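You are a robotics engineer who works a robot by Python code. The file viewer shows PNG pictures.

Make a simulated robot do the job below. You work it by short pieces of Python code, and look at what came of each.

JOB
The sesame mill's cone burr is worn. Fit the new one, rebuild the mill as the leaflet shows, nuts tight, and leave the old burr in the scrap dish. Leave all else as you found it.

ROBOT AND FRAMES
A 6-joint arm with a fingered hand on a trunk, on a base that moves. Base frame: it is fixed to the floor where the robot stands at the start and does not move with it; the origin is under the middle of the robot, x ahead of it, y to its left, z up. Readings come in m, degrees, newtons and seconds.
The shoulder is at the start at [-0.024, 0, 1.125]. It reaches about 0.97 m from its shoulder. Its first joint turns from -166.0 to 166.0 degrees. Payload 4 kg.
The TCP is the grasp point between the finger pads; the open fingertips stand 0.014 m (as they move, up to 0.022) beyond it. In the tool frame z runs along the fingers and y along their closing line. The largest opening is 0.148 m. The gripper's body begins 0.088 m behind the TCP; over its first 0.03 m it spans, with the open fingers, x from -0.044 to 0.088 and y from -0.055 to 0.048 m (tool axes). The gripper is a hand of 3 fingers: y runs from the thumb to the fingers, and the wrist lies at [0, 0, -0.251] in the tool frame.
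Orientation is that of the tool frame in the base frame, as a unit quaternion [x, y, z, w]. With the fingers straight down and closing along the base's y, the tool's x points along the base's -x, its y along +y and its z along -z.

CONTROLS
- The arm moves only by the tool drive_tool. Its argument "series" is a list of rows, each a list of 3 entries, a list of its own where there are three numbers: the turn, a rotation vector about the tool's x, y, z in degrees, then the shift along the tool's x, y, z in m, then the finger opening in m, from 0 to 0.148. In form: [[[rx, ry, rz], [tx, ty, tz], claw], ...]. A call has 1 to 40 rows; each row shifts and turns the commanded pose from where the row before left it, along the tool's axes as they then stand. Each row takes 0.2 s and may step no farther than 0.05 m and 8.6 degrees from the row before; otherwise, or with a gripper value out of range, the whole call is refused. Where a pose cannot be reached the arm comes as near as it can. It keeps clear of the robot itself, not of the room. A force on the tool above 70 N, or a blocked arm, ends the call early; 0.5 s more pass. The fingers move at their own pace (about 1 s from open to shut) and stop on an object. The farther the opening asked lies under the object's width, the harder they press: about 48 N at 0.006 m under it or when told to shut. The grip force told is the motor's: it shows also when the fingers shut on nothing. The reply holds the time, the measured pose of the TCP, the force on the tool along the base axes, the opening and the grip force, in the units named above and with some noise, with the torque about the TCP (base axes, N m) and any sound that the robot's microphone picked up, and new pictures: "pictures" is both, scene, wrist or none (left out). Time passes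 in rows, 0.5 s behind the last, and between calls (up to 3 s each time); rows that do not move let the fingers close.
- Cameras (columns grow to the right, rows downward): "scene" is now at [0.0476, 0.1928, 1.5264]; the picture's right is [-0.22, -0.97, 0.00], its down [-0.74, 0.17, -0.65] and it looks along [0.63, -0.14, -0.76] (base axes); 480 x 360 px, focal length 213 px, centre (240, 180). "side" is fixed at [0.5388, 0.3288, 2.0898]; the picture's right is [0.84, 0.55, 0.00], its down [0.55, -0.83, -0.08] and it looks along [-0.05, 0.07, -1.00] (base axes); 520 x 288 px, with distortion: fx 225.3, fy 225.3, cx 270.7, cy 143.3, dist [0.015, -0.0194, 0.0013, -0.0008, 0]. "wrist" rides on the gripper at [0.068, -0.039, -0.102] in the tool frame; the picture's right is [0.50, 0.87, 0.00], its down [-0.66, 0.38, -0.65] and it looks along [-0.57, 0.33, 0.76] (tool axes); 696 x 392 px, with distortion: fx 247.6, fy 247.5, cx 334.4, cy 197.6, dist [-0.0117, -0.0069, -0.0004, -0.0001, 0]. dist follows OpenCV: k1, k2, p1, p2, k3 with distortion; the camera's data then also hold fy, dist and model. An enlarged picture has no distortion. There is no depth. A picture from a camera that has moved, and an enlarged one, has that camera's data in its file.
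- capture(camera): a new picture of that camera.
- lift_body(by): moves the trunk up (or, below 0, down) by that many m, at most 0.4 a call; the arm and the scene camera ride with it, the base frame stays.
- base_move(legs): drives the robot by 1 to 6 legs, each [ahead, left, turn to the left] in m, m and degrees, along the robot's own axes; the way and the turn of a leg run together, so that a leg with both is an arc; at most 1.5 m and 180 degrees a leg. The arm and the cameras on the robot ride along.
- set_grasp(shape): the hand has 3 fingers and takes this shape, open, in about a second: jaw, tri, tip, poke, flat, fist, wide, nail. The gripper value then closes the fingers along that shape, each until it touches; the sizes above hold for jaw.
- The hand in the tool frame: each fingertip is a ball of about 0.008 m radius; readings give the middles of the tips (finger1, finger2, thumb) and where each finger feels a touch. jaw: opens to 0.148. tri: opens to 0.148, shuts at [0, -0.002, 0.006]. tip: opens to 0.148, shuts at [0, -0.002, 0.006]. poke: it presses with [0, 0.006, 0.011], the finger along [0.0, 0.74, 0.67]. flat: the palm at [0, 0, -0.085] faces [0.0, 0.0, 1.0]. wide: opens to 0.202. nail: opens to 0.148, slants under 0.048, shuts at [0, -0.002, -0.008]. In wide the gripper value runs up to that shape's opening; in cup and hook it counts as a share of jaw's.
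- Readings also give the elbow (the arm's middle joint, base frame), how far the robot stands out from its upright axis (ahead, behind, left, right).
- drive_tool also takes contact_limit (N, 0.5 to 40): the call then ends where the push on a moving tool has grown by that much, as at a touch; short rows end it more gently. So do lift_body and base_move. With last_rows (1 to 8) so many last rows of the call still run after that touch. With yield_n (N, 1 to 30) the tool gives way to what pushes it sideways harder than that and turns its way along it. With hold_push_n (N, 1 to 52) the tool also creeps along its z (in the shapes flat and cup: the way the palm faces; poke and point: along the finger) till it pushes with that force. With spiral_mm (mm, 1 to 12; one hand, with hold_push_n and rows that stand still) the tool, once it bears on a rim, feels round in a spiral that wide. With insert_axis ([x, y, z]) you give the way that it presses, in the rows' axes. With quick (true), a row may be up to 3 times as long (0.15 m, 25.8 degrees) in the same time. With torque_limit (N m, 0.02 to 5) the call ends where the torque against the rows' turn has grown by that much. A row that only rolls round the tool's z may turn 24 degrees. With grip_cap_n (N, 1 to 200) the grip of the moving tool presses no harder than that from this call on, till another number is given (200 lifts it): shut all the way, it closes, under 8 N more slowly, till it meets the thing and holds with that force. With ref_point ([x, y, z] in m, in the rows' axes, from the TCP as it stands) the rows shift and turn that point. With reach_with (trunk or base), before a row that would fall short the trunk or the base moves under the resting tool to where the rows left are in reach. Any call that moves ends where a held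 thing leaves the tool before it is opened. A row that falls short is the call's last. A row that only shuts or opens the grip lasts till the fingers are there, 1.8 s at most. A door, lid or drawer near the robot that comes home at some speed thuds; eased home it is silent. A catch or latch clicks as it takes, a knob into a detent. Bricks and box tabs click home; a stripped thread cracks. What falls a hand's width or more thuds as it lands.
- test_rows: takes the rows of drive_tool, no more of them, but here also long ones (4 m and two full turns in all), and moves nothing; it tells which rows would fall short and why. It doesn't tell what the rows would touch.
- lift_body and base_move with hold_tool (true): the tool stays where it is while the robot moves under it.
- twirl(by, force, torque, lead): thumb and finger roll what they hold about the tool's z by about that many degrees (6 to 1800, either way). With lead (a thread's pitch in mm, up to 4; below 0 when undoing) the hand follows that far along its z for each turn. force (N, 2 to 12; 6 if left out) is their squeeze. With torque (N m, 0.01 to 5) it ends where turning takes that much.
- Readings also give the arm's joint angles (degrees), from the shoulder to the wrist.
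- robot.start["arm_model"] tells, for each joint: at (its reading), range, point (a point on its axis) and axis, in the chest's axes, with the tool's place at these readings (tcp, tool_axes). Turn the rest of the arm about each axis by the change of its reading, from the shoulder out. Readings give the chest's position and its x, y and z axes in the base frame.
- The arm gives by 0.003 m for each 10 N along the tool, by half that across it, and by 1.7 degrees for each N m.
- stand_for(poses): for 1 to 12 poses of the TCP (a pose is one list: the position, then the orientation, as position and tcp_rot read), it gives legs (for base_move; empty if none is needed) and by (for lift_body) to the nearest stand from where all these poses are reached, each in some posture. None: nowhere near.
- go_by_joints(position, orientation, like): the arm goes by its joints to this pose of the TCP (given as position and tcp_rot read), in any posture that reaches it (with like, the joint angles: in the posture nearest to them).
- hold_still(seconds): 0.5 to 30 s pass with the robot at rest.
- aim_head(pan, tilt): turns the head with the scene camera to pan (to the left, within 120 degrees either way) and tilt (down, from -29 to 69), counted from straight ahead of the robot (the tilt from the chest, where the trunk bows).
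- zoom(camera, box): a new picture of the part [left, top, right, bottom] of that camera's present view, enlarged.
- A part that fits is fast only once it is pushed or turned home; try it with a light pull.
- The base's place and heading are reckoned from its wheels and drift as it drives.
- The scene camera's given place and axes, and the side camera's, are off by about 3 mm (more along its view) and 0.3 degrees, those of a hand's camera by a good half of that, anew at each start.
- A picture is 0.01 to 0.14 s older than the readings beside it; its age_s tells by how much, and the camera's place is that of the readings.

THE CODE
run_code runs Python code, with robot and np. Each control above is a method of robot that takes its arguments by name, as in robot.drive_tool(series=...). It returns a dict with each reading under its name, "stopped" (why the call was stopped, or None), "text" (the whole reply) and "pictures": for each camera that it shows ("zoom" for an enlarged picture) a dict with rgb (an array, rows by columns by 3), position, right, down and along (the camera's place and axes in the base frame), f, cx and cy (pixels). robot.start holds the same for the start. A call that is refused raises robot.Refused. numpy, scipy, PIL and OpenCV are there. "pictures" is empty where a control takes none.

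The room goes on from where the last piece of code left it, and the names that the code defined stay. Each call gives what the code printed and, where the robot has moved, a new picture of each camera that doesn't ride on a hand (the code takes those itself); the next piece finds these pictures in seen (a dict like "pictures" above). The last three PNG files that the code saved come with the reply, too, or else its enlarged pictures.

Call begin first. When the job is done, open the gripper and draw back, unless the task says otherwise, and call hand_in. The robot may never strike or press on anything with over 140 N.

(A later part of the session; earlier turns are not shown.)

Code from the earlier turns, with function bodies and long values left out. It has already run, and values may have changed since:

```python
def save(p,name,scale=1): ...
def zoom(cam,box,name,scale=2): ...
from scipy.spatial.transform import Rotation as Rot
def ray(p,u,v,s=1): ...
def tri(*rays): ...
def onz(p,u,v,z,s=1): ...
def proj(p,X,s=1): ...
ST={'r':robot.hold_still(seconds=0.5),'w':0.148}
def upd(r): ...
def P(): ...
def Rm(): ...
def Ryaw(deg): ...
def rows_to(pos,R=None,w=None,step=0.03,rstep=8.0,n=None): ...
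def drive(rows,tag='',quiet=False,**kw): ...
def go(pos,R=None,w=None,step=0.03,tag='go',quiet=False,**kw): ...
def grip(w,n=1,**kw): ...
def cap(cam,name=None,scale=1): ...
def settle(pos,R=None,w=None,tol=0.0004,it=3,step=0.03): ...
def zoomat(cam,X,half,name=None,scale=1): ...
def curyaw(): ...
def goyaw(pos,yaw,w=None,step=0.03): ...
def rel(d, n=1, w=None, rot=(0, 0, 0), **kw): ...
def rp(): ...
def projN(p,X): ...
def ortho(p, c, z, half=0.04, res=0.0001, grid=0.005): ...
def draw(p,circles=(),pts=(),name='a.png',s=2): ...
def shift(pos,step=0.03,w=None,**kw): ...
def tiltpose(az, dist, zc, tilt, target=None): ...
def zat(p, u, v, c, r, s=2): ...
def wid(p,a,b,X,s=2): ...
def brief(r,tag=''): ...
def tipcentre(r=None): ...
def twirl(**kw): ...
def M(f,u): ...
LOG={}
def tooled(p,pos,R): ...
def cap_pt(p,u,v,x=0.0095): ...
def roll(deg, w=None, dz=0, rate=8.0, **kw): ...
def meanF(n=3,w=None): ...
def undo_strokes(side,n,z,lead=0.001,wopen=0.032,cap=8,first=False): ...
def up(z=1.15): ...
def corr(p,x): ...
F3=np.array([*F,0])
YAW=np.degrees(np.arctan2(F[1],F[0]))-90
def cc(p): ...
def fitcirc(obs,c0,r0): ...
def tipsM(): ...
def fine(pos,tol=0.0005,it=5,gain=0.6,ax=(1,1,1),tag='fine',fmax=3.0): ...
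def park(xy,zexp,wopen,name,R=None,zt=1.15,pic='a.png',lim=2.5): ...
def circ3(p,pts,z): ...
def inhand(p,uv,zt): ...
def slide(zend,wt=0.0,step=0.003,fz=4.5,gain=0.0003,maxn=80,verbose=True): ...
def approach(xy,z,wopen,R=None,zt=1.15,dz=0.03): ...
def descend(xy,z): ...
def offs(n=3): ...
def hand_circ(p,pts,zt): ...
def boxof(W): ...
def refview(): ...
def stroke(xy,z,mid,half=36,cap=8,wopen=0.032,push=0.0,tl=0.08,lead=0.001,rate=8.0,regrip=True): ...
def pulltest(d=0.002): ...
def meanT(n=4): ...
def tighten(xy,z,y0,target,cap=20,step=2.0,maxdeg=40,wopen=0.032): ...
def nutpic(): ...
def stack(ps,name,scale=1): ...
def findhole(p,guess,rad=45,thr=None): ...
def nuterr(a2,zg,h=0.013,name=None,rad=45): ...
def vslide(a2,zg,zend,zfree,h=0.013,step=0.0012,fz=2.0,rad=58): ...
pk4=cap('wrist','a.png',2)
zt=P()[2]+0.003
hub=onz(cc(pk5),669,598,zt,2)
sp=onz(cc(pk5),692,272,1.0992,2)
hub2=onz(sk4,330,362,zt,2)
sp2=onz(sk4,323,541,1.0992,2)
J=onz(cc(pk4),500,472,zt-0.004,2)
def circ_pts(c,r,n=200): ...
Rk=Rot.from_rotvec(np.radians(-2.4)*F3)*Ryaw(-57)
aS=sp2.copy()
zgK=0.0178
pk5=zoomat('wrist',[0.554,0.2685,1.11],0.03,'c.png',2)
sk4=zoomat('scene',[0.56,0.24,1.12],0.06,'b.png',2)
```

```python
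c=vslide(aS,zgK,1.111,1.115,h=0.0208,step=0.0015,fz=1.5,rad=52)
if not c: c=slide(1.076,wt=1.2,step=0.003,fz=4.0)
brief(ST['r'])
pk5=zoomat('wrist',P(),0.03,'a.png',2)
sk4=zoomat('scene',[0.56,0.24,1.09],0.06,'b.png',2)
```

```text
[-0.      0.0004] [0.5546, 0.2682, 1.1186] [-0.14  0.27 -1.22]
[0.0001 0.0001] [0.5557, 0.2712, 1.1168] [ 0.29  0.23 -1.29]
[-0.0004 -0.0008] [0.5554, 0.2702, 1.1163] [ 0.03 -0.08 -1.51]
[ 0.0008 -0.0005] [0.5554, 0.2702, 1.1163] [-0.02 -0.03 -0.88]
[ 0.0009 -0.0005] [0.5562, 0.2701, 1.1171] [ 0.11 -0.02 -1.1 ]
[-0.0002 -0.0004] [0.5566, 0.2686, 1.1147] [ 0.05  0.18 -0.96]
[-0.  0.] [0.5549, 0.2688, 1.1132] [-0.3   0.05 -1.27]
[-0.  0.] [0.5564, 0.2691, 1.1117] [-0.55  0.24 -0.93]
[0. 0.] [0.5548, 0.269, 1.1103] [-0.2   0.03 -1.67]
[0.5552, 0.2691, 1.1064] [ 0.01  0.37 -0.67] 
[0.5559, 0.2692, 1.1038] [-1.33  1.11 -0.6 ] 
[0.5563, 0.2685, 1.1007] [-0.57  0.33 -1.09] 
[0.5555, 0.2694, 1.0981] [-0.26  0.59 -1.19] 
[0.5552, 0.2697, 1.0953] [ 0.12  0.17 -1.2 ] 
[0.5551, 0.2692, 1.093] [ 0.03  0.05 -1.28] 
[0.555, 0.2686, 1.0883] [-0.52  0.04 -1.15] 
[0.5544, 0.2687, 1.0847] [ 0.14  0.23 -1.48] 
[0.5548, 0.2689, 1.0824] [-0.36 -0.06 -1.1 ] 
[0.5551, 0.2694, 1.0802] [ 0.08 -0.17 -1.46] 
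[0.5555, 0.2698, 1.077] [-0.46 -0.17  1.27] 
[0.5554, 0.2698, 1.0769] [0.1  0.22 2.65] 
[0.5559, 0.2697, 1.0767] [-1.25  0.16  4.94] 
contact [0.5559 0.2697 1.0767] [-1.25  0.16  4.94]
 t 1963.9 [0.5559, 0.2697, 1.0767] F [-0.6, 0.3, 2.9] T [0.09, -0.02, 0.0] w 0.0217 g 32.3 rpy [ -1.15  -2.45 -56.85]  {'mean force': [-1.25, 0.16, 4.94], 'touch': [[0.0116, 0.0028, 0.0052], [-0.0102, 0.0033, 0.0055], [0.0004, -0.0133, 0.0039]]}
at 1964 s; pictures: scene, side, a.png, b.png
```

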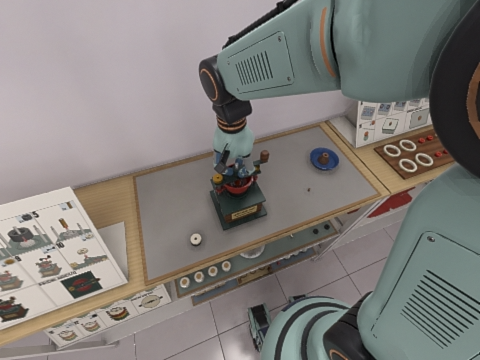

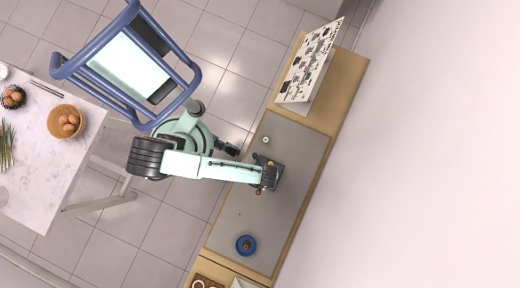

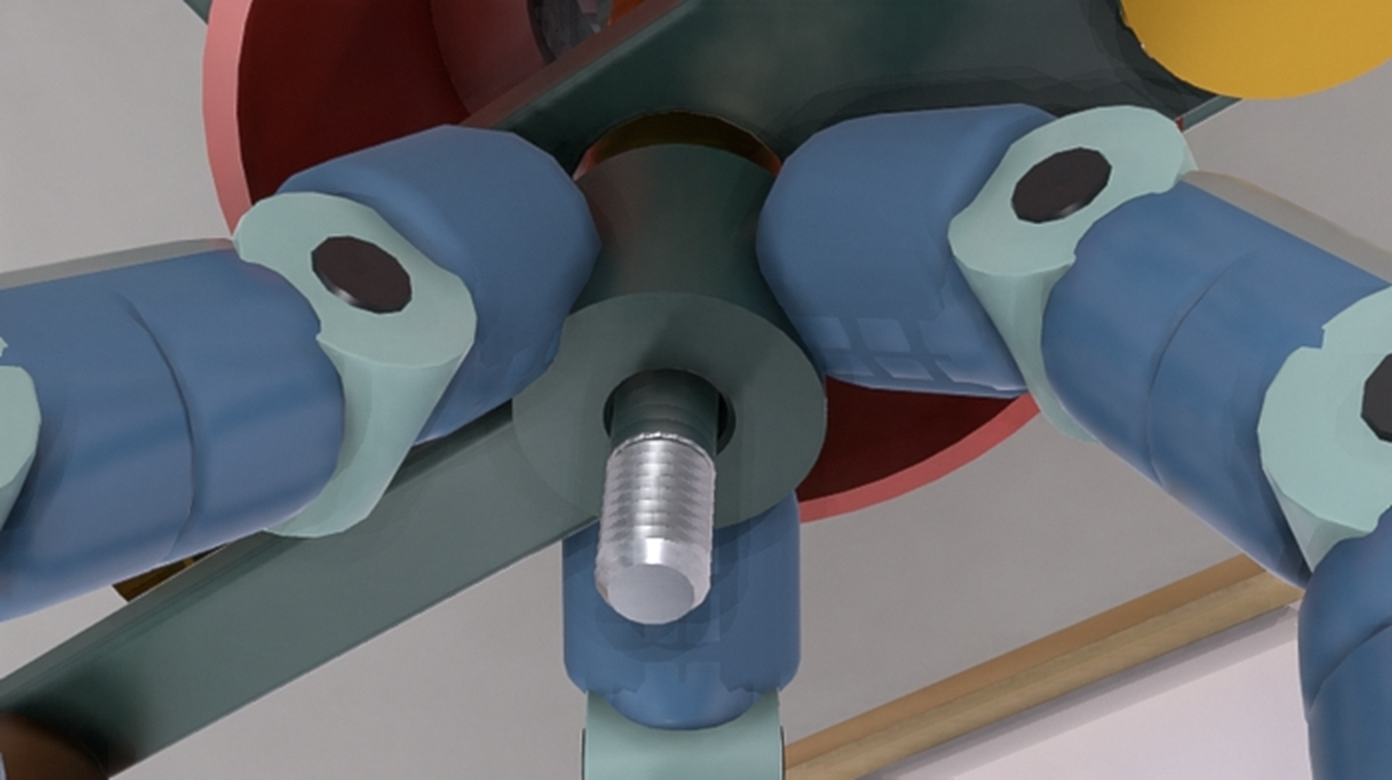

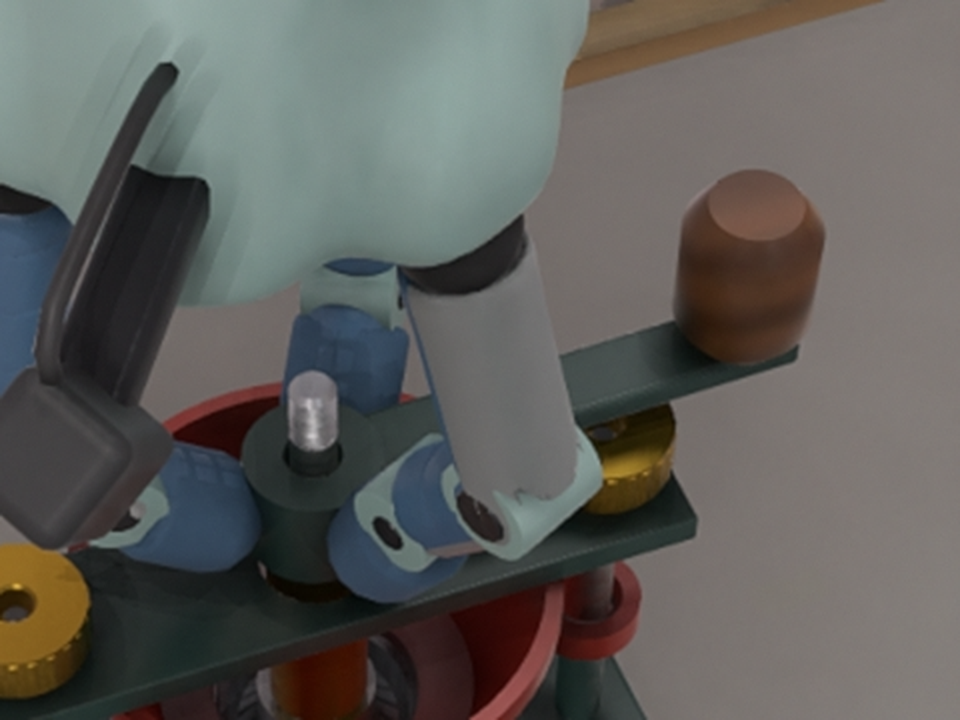

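```python
rel([0,0,0.001],1,quiet=True)
grip(0.0,2,grip_cap_n=6)
grip(0.033,2)
print(meanF())
rel([0,0,0.036],6,contact_limit=3)
go([0.5548,0.2685,1.16],Ryaw(YAW+30),0.06)
pk6=cap('wrist','a.png',2)
sk6=zoomat('scene',[0.56,0.24,1.08],0.07,'b.png',2)
```

```text
grip t 1965.2 [0.5557, 0.2704, 1.0784] F [-0.1, 1.7, 5.8] T [0.0, 0.0, 0.0] w 0.0206 g 7.6 rpy [ -1.05  -2.39 -56.7 ]  {'mean force': [-0.03, 1.21, 3.77], 'touch': [[0.0114, 0.0026, 0.0066], [-0.0115, 0.0031, 0.0049], [-0.0003, -0.0137, 0.0049]]}
grip t 1967.6 [0.5567, 0.2694, 1.079] F [0.7, -0.3, 0.1] T [0.02, -0.01, -0.01] w 0.0329 g 0.0 rpy [ -1.1   -2.55 -56.85]  {'mean force': [0.06, 0.0, 0.25]}
[-0.16  0.    0.36]
 t 1970.2 [0.5555, 0.269, 1.1114] F [0.3, 0.5, -0.7] T [-0.05, -0.02, -0.01] w 0.0328 g 0.0 rpy [ -1.1   -2.55 -56.85]  
go t 1971.1 [0.5552, 0.268, 1.1596] F [0.3, 1.0, 0.1] T [0.0, 0.02, 0.06] w 0.0594 g 0.2 rpy [  0.26   0.25 -50.82]
at 1971 s; pictures: scene, side, a.png, b.png
```

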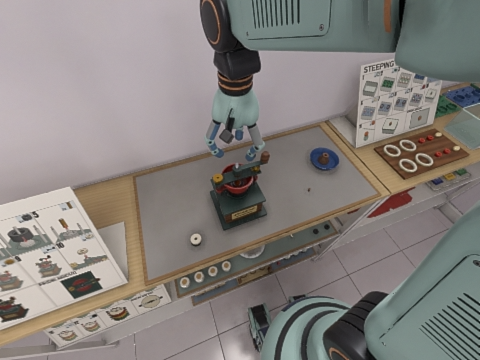

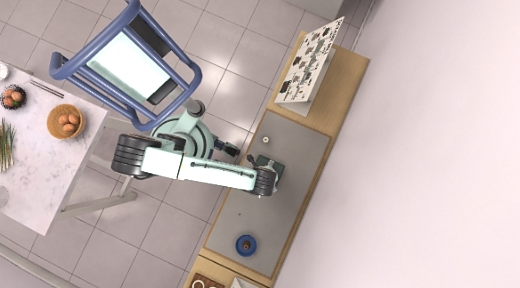

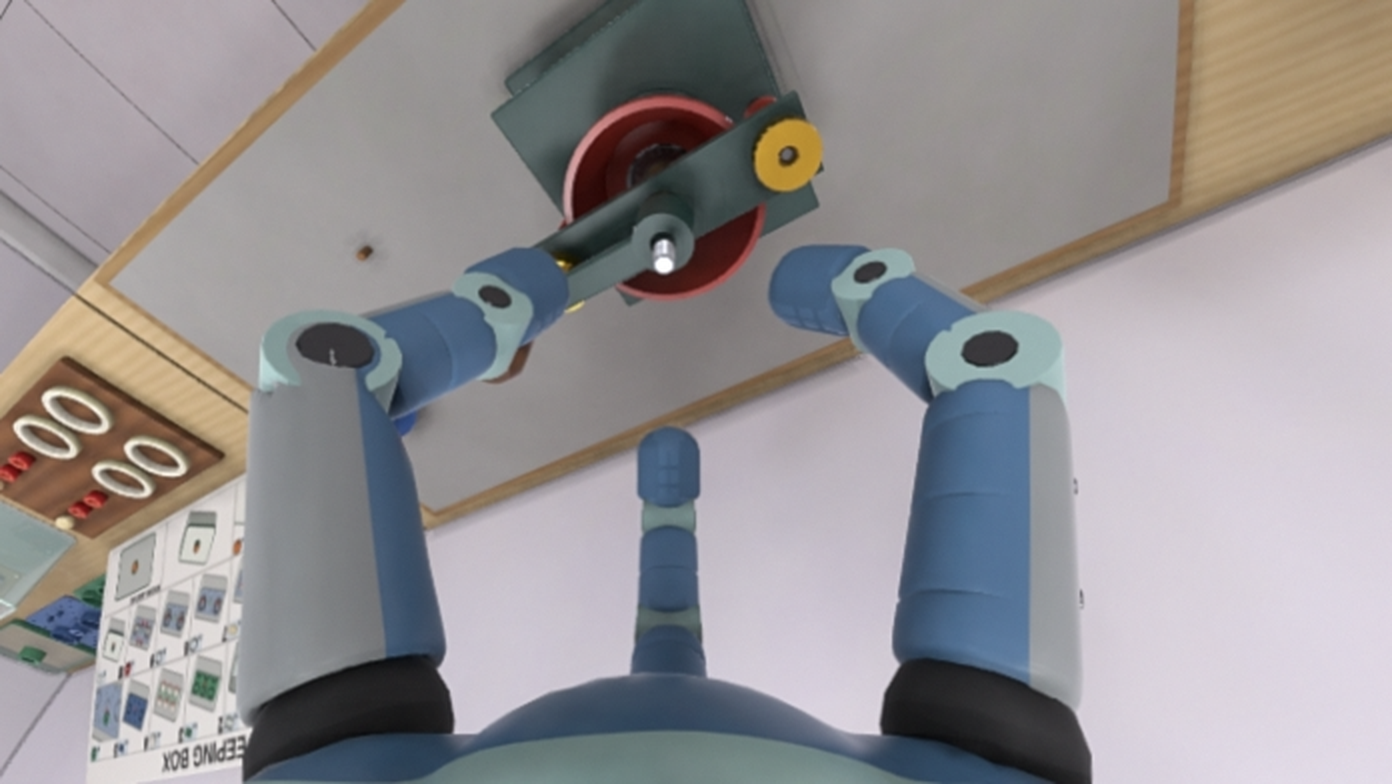

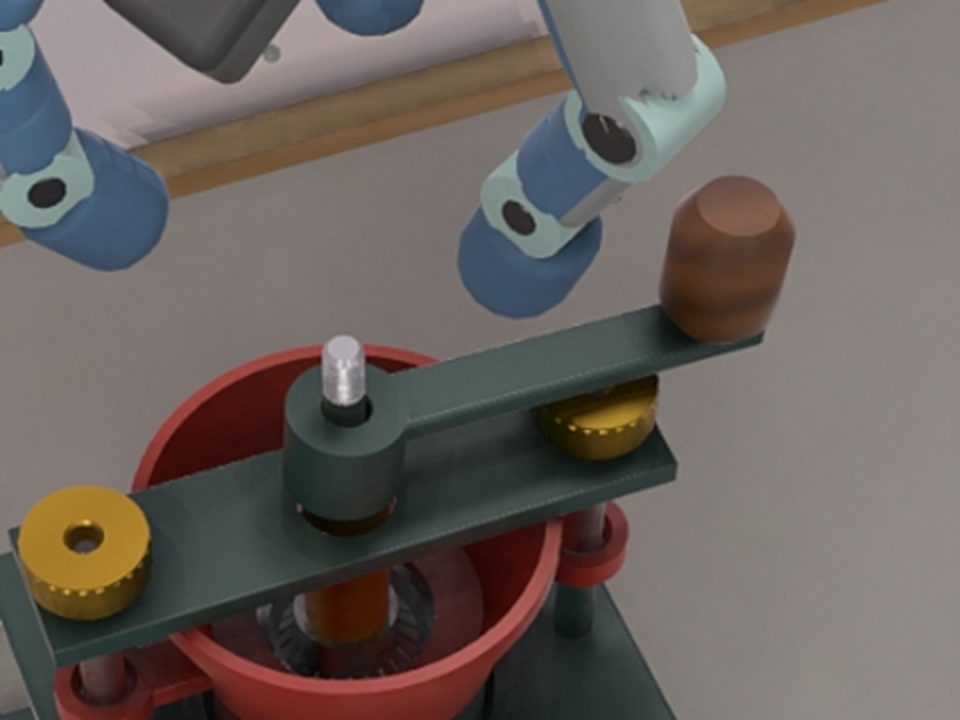

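```python
print(LOG['washer'],LOG['black'],LOG['washer_grasp'])
wxy=np.array([0.4525,0.4138])
approach(wxy,0.9122,0.046,R=Ryaw(YAW+30),zt=1.16,dz=0.024)
brief(ST['r'])
pw=zoomat('wrist',[*wxy,0.91],0.04,'a.png',2)
sw=zoomat('scene',[*wxy,0.91],0.04,'b.png',2)
print(proj(cc(pw),[*wxy,0.9104])*2)
```

```text
(array([0.4538, 0.4122, 0.9122]), Rotation.from_matrix(array([[-0.1523,  0.9883,  0.0041],
                            [ 0.9883,  0.1523,  0.0017],
                            [ 0.0011,  0.0043, -1.    ]]))) (array([0.4528, 0.4135, 0.9037]), Rotation.from_matrix(array([[-0.1551,  0.9879, -0.0015],
                            [ 0.9879,  0.1551,  0.0013],
                            [ 0.0015, -0.0013, -1.    ]]))) (array([0.5558, 0.2693, 1.0923]), Rotation.from_matrix(array([[-0.6177,  0.7864, -0.0044],
                            [ 0.7864,  0.6177, -0.0045],
                            [-0.0008, -0.0063, -1.    ]])))
 t 1976.2 [0.4531, 0.4131, 0.9366] F [1.0, 0.0, 0.6] T [0.01, -0.02, -0.02] w 0.0467 g 0.1 rpy [ -0.26   0.01 -50.82]  
[693.909  411.9007]
at 1976 s; pictures: scene, side, a.png, b.png
```

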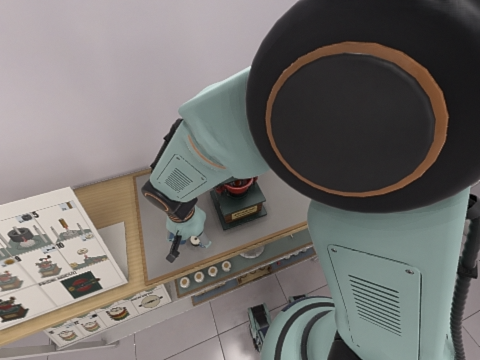

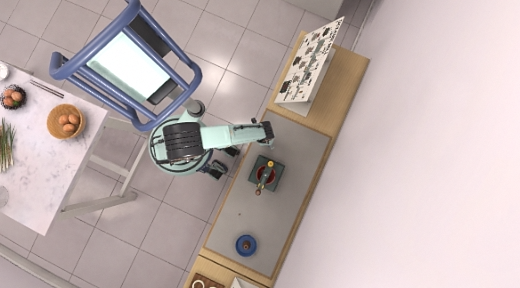

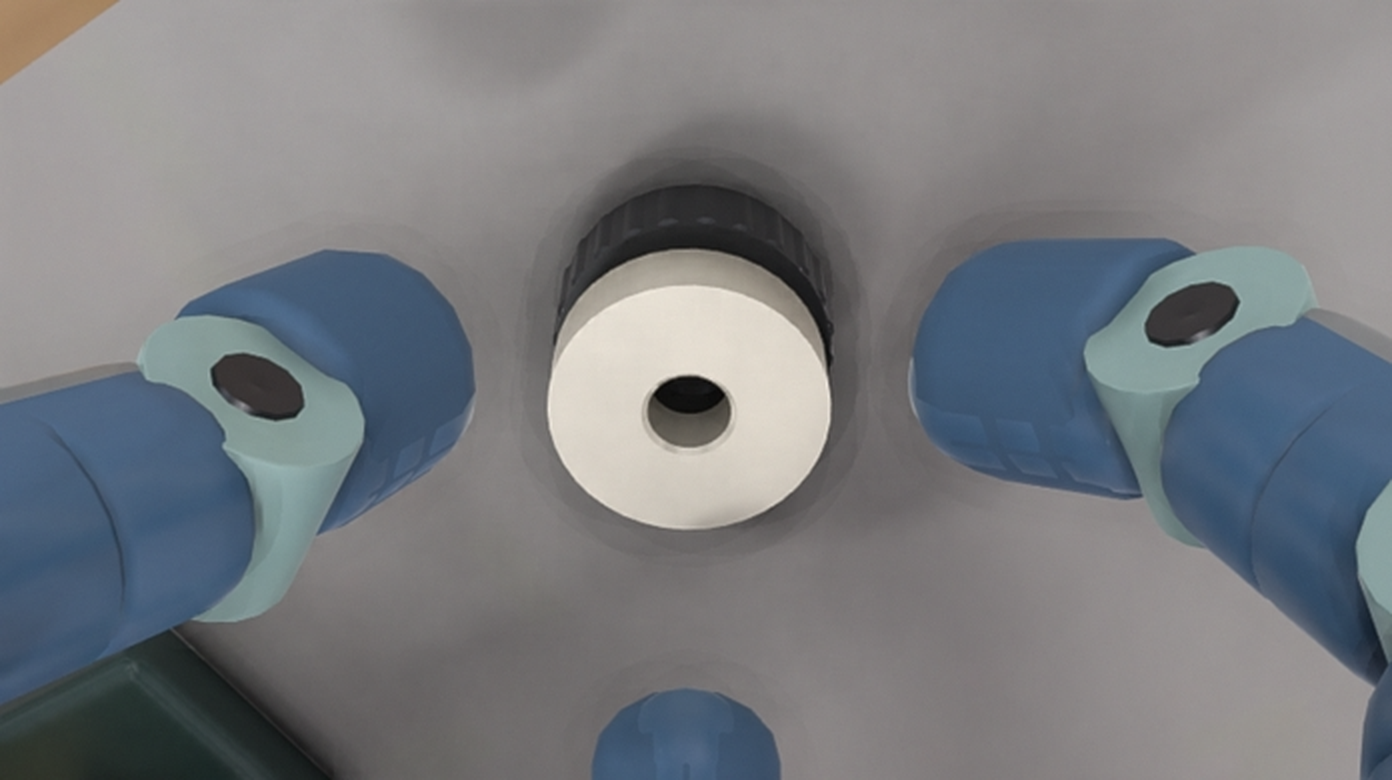

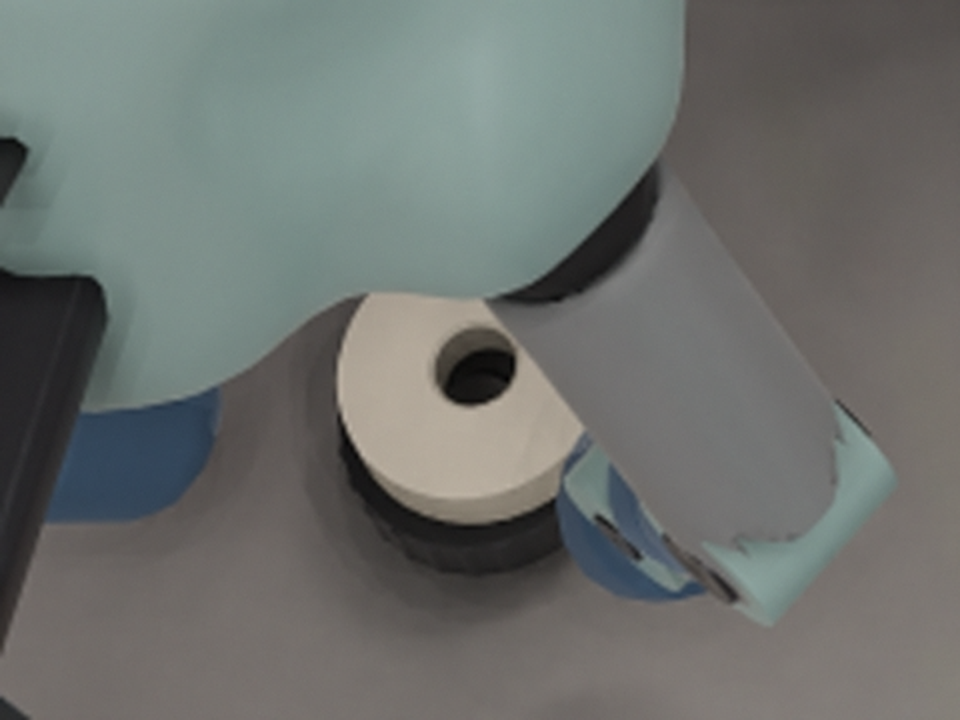

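```python
wxy=onz(cc(pw),689,413,0.9104,2)[:2]; print(wxy)
descend(wxy,0.9130)
grip(0.0,grip_cap_n=7)
print(meanF(),tipcentre())
zgW=P()[2]-0.9021
rel([0,0,0.015],3,quiet=True)
print(meanF(),tipcentre(),zgW,ST['r']['grip_force'])
pw=zoomat('wrist',P()-[0,0,0.01],0.04,'a.png',2)
sw=zoomat('scene',[*wxy,0.91],0.04,'b.png',2)
```

```text
[0.4524 0.4132]
fine t 1979.1 [0.4524, 0.4135, 0.9126] F [0.1, -0.8, -0.6] T [0.04, 0.04, 0.04] w 0.0467 g 0.0 rpy [ -0.26   0.01 -50.82]  
grip t 1980.5 [0.4524, 0.4136, 0.9129] F [0.7, 0.1, 0.0] T [0.0, 0.01, -0.01] w 0.0257 g 7.1 rpy [ -0.26   0.01 -50.82]  {'mean force': [0.01, -0.01, 0.29], 'touch': [[0.0106, 0.0072, 0.0062], [-0.0132, 0.0081, 0.0059], [-0.0016, -0.0145, 0.0059]]}
[-0.01 -0.06 -0.07] (array([-0.0005, -0.0001,  0.0049]), np.float64(0.02023133392474356), array([0.4526, 0.4131, 0.9082]))
[ 0.37 -0.09  0.02] (array([-0.0005, -0.0006,  0.0048]), np.float64(0.02047386694822342), array([0.4542, 0.4145, 0.9234])) 0.01100000000000001 4.7
at 1983 s; pictures: scene, side, a.png, b.png
```

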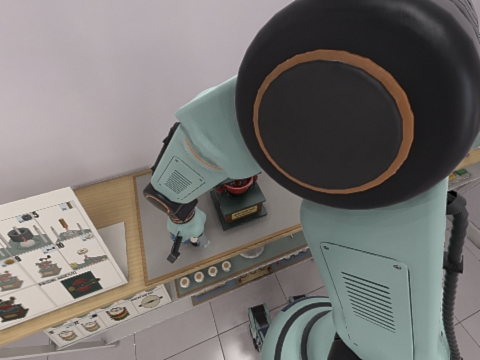

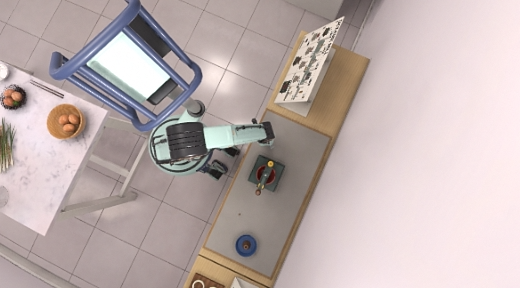

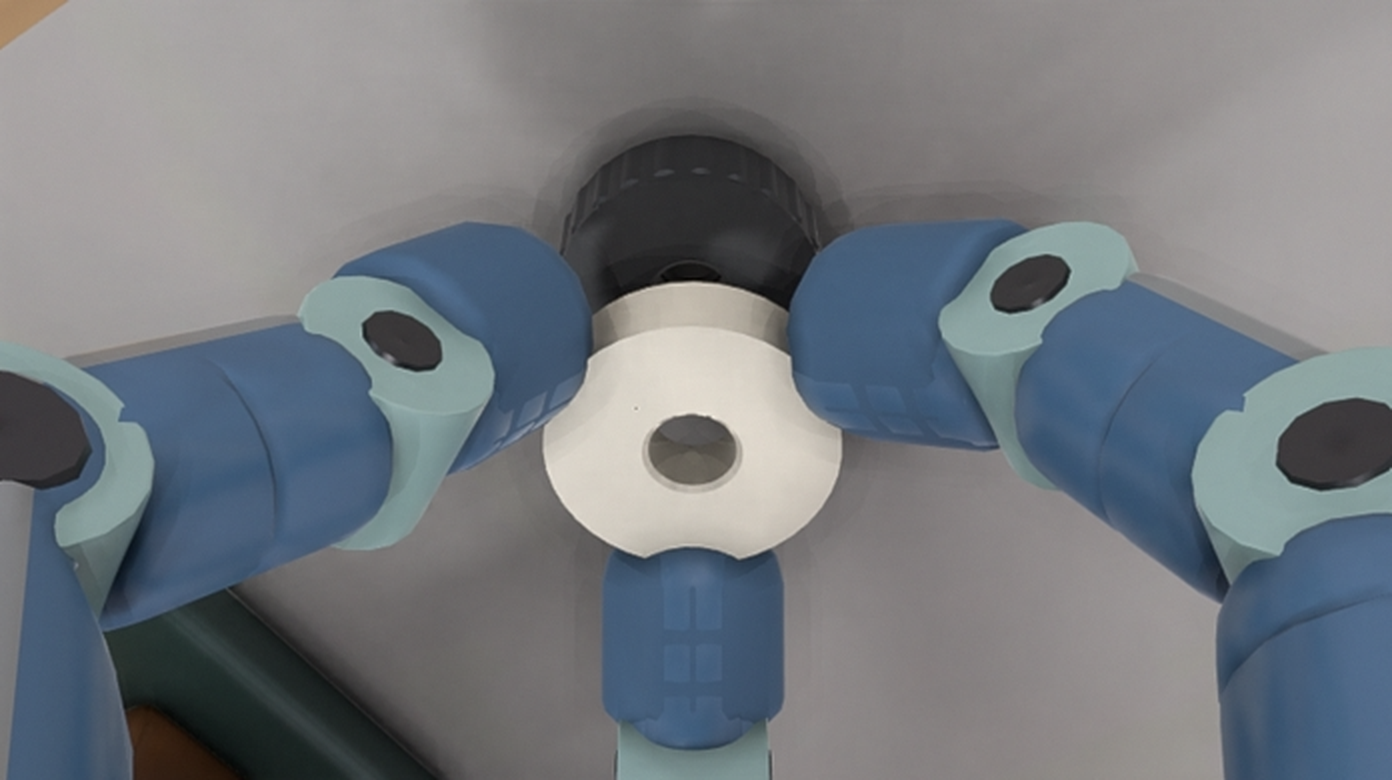

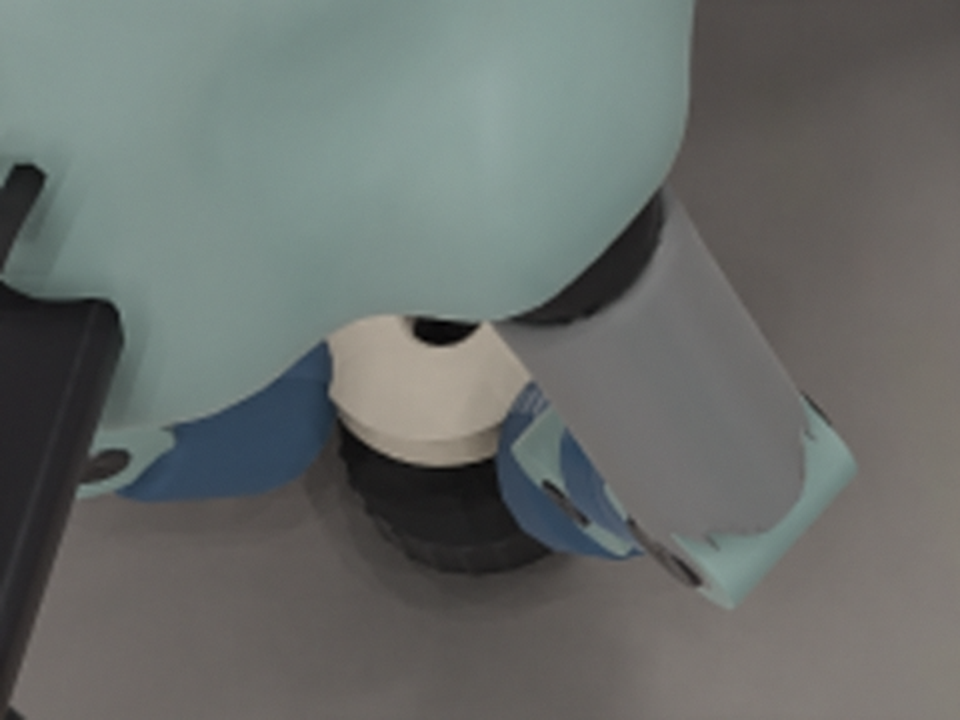

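```python
shift([*P()[:2],1.16],step=0.025,quiet=True)
go([0.555,0.269,1.16],Ryaw(YAW+30),step=0.025,quiet=True)
shift([0.555,0.269,1.135],quiet=True); fine([0.555,0.269,1.13],tol=0.001,it=2)
sw=zoomat('scene',[0.553,0.269,1.11],0.03,'b.png',2)
pw=zoomat('wrist',[0.554,0.269,1.11],0.03,'c.png',2)
print(proj(sw,aS)*2)
print(nuterr(aS,zgW,h=0.0083,name='a.png',rad=55))
```

```text
fine t 1989.3 [0.5543, 0.2688, 1.1302] F [-0.4, -0.5, -0.9] T [0.03, -0.04, 0.01] w 0.0272 g 7.0 rpy [ -0.21  -0.1  -50.82]  {'touch': [[0.0107, 0.0082, 0.0056], [-0.0127, 0.008, 0.0053], [-0.0019, -0.0143, 0.005]]}
[473.2732 443.5829]
(array([-0.0026, -0.0009]), (np.int64(1662), np.float64(233.94344163658243), np.float64(168.93922984356198)))
at 1989 s; pictures: scene, side, b.png, c.png, a.png
```

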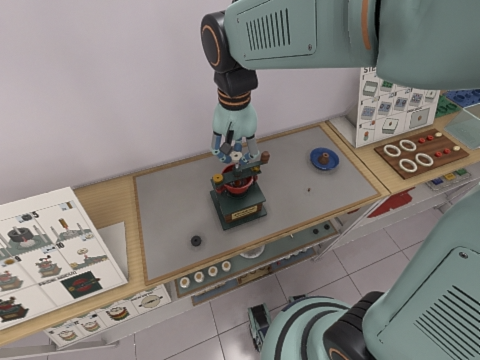

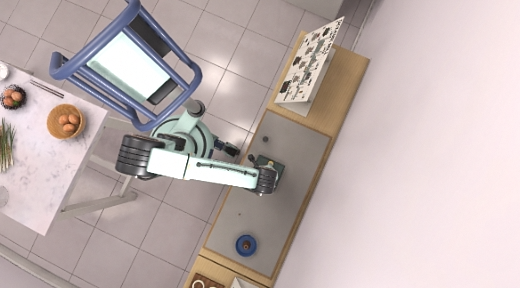

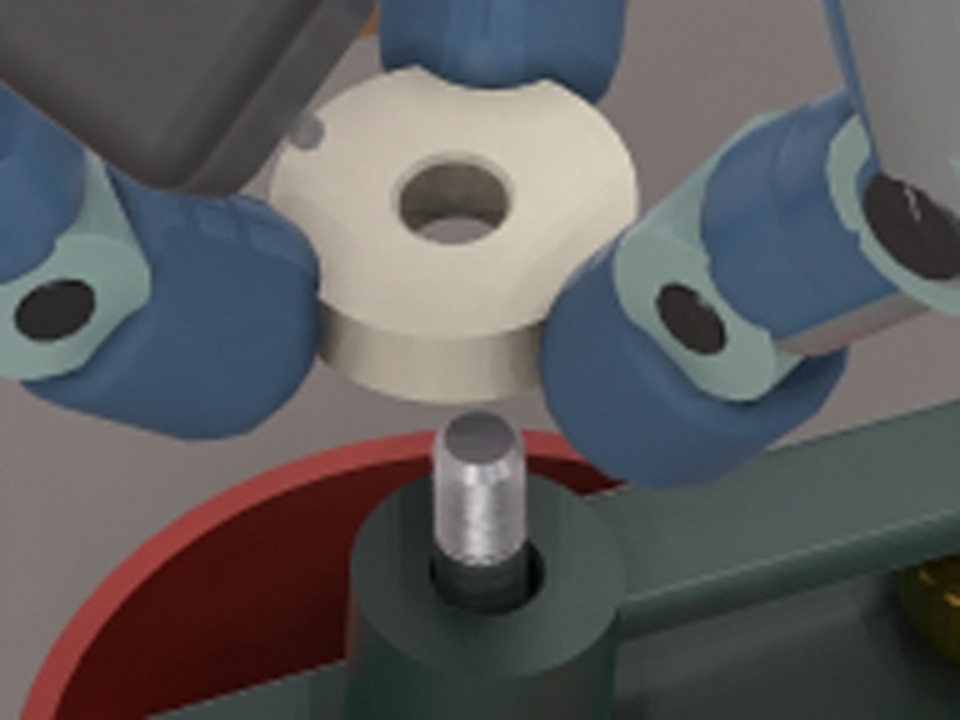

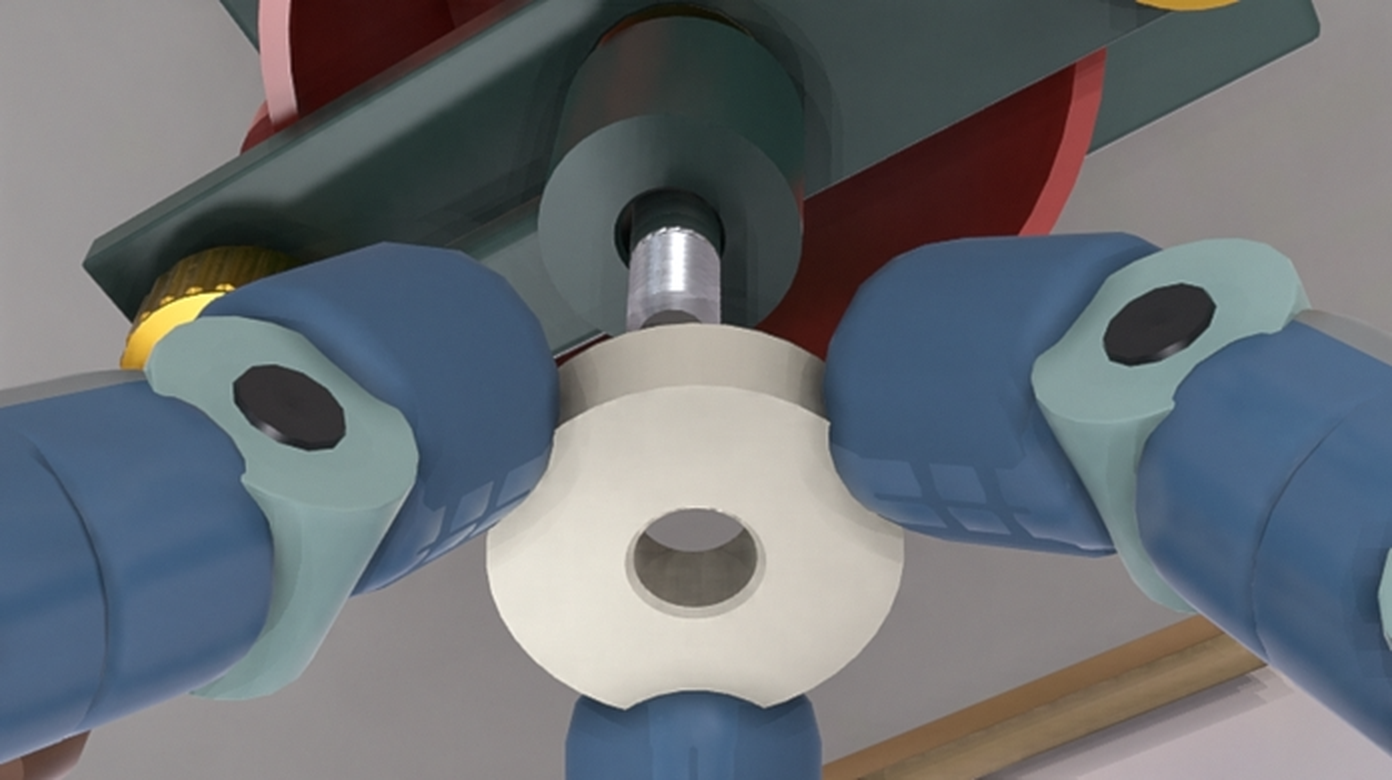

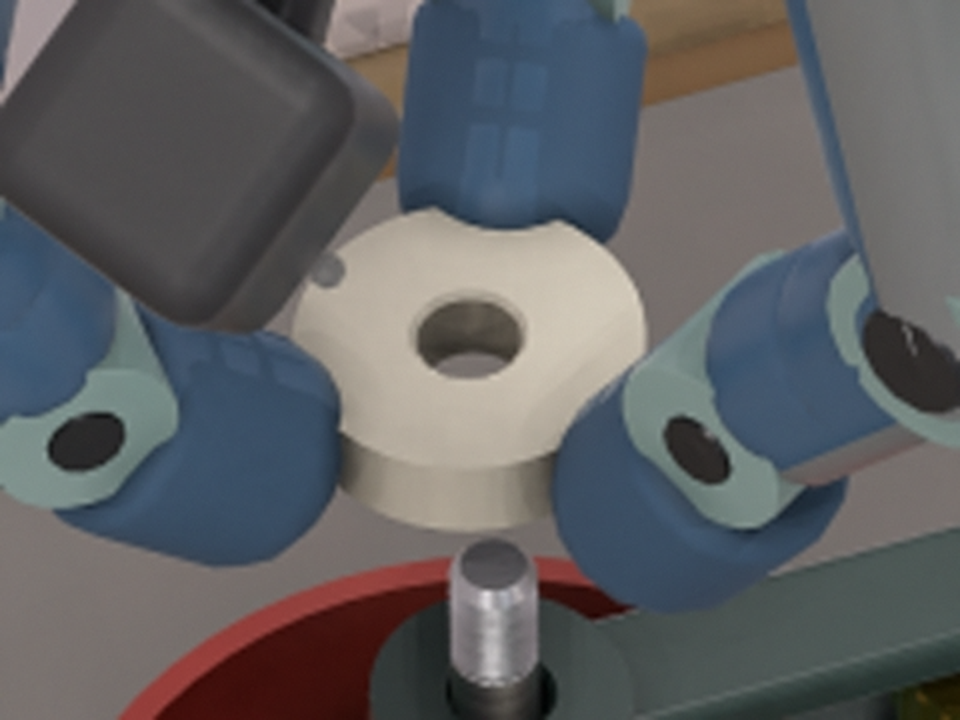

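```python
aS=onz(sw,478,436,1.0992,2); print(aS, aS-onz(sw,454,198,P()[2]-zgW+0.0083,2), onz(cc(pw),674,337,1.0992,2)-onz(cc(pw),696,560,P()[2]-zgW+0.0083,2))
for i in range(7):
    e,b=nuterr(aS,zgW,h=0.0083,name='a.png',rad=55); print(P(),e,b)
    dz=max(1.1135-P()[2],-0.005)
    if np.linalg.norm(e)<0.0007 and abs(dz)<0.001: break
    rel([*(e*0.7),dz],1,quiet=True)
c=vslide(aS,zgW,1.104,1.108,h=0.0083,step=0.0013,fz=1.5,rad=55)
if not c: c=slide(1.090,wt=0.1,step=0.002,fz=2.0)
brief(ST['r'])
pw=zoomat('wrist',P(),0.03,'a.png',2)
sw=zoomat('scene',[0.553,0.269,1.09],0.03,'b.png',2)
```

```text
[0.553  0.2686 1.0992] [-0.0021 -0.0012 -0.0283] [-0.0019 -0.0013 -0.0283]
[0.5543 0.2688 1.1302] [-0.0017 -0.0014] (np.int64(1704), np.float64(233.74295774647888), np.float64(176.6731220657277))
[0.5529 0.269  1.1263] [ 0.0003 -0.0007] (np.int64(1687), np.float64(240.78423236514521), np.float64(185.36514522821577))
[0.5532 0.2682 1.1212] [-0.0009 -0.0004] (np.int64(1640), np.float64(234.39146341463416), np.float64(178.0518292682927))
[0.5521 0.268  1.1165] [-0.0001  0.0007] (np.int64(1730), np.float64(241.7549132947977), np.float64(177.02601156069363))
[0.553  0.2688 1.1124] [-0.001  -0.0006] (np.int64(1729), np.float64(233.57894736842104), np.float64(174.7912087912088))
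[0.5513 0.2678 1.1146] [ 0.0014 -0.0002] (np.int64(1753), np.float64(237.89560752994865), np.float64(191.17912150598974))
[0.5538 0.2678 1.1126] [-0.0006 -0.0009] (np.int64(1755), np.float64(232.24216524216524), np.float64(176.33390313390314))
[ 0.0005 -0.0001] [0.5541, 0.2682, 1.112] [-0.15  0.08 -0.1 ]
[-0.      0.0002] [0.5531, 0.2671, 1.1108] [ 0.1  -0.17 -0.35]
[-0.0001  0.0002] [0.5525, 0.268, 1.1094] [ 0.18  0.01 -0.35]
[-0.0004  0.0003] [0.5523, 0.2677, 1.1081] [ 0.23  0.1  -0.28]
[0.     0.0004] [0.5535, 0.2679, 1.1059] [ 0.01 -0.28 -0.04]
[-0.  0.] [0.5528, 0.2679, 1.1056] [-0.05  0.13  0.05]
[0. 0.] [0.5523, 0.2675, 1.1055] [ 0.11 -0.32  0.06]
[0. 0.] [0.5534, 0.268, 1.1028] [ 0.08  0.12 -0.14]
[0.5533, 0.2677, 1.1013] [ 0.2  -0.13 -0.03] 
[0.5538, 0.2685, 1.0984] [ 0.06 -0.25 -0.1 ] 
[0.5542, 0.2692, 1.0962] [-0.1  -0.01 -0.15] 
[0.5528, 0.2686, 1.0944] [-0.13 -0.06 -0.06] 
[0.552, 0.2696, 1.0932] [-0.23  0.11 -0.46] 
[0.5512, 0.268, 1.0923] [0.06 0.03 0.92] 
[0.553, 0.2686, 1.0898] [-0.45  0.15  4.19] 
contact [0.553  0.2686 1.0898] [-0.45  0.15  4.19]
 t 2007.1 [0.553, 0.2686, 1.0898] F [-0.6, 1.0, 4.5] T [0.0, -0.01, 0.01] w 0.0259 g 6.6 rpy [ -0.21  -0.1  -50.82]  {'mean force': [-0.45, 0.15, 4.19], 'touch': [[0.0112, 0.0084, 0.0051], [-0.0137, 0.0078, 0.0043], [-0.0021, -0.0142, 0.0051]]}
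at 2007 s; pictures: scene, side, a.png, b.png
```

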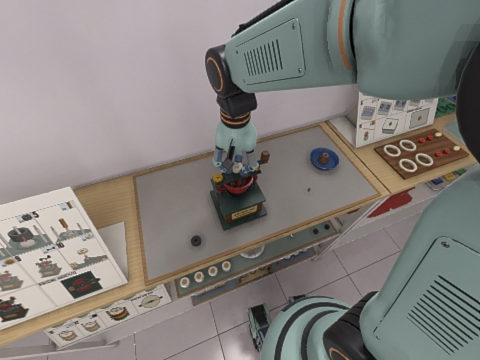

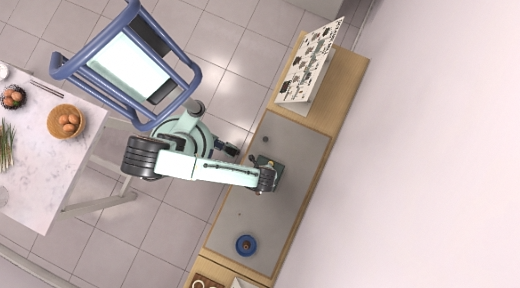

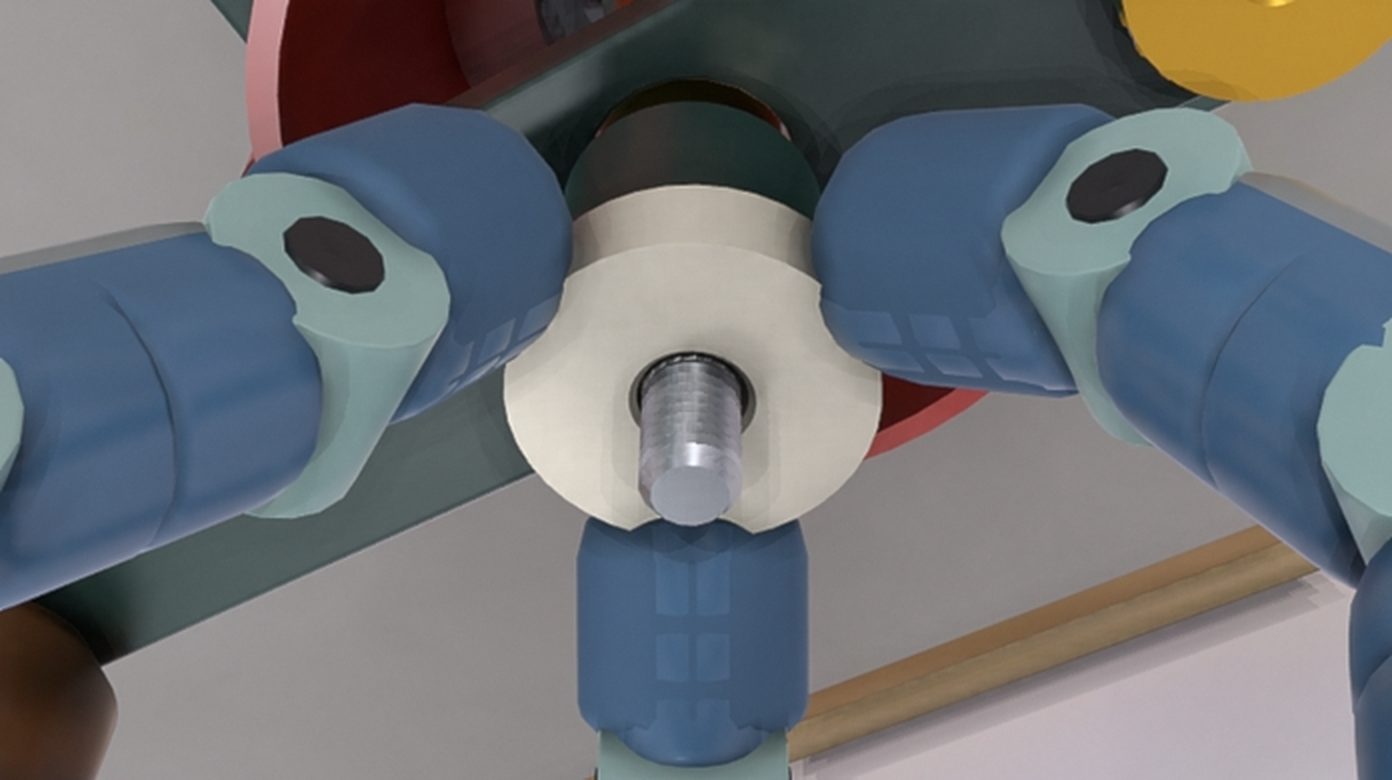

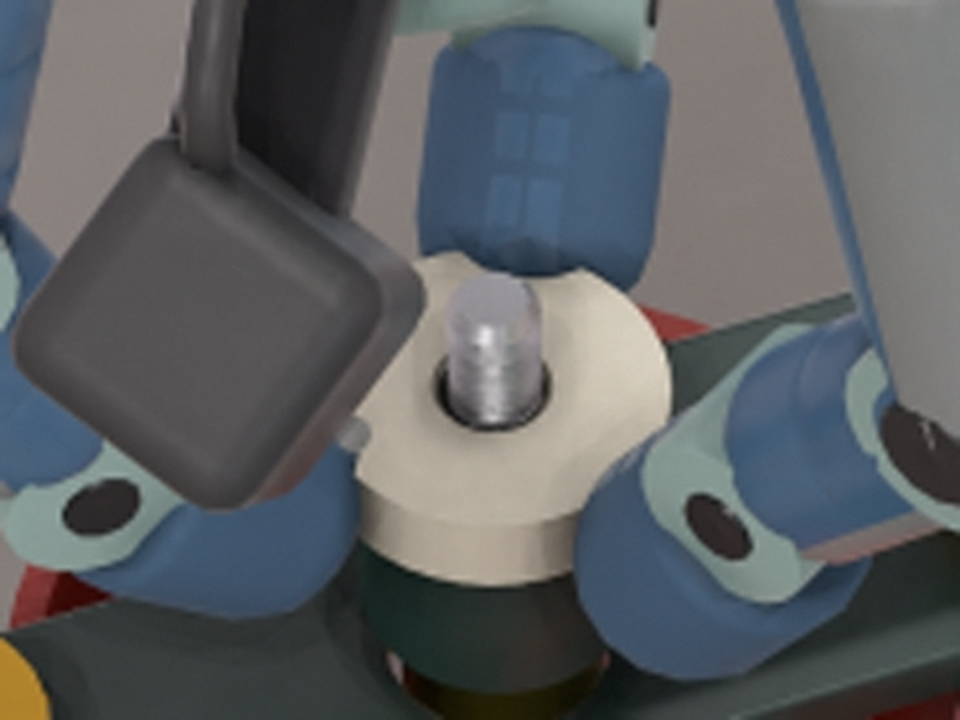

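```python
rel([0,0,0.001],1,quiet=True)
grip(0.042,2)
rel([0,0,0.03],5,contact_limit=3)
shift([*P()[:2],1.16],quiet=True)
bxy=np.array([0.4520,0.4145])
approach(bxy,0.905,0.044,R=Ryaw(YAW+30),zt=1.16,dz=0.022)
brief(ST['r'])
pb=zoomat('wrist',[*bxy,0.902],0.04,'a.png',2)
print(proj(cc(pb),[*bxy,0.9021])*2)
```

```text
grip t 2008.7 [0.5531, 0.2686, 1.0894] F [-0.1, -0.2, 0.9] T [-0.01, -0.04, -0.02] w 0.0423 g 0.0 rpy [ -0.31  -0.15 -50.82]  {'mean force': [0.32, 0.12, 1.13]}
 t 2010.3 [0.5525, 0.2681, 1.1211] F [0.0, -0.5, 0.7] T [0.01, 0.01, 0.04] w 0.0419 g 0.0 rpy [ -0.21  -0.1  -50.82]  
 t 2016.5 [0.4522, 0.4131, 0.9286] F [0.4, 0.5, 0.0] T [0.01, 0.02, 0.0] w 0.0429 g 0.1 rpy [  0.31  -0.11 -50.82]  
[689.4512 427.8673]
at 2016 s; pictures: scene, side, a.png
```

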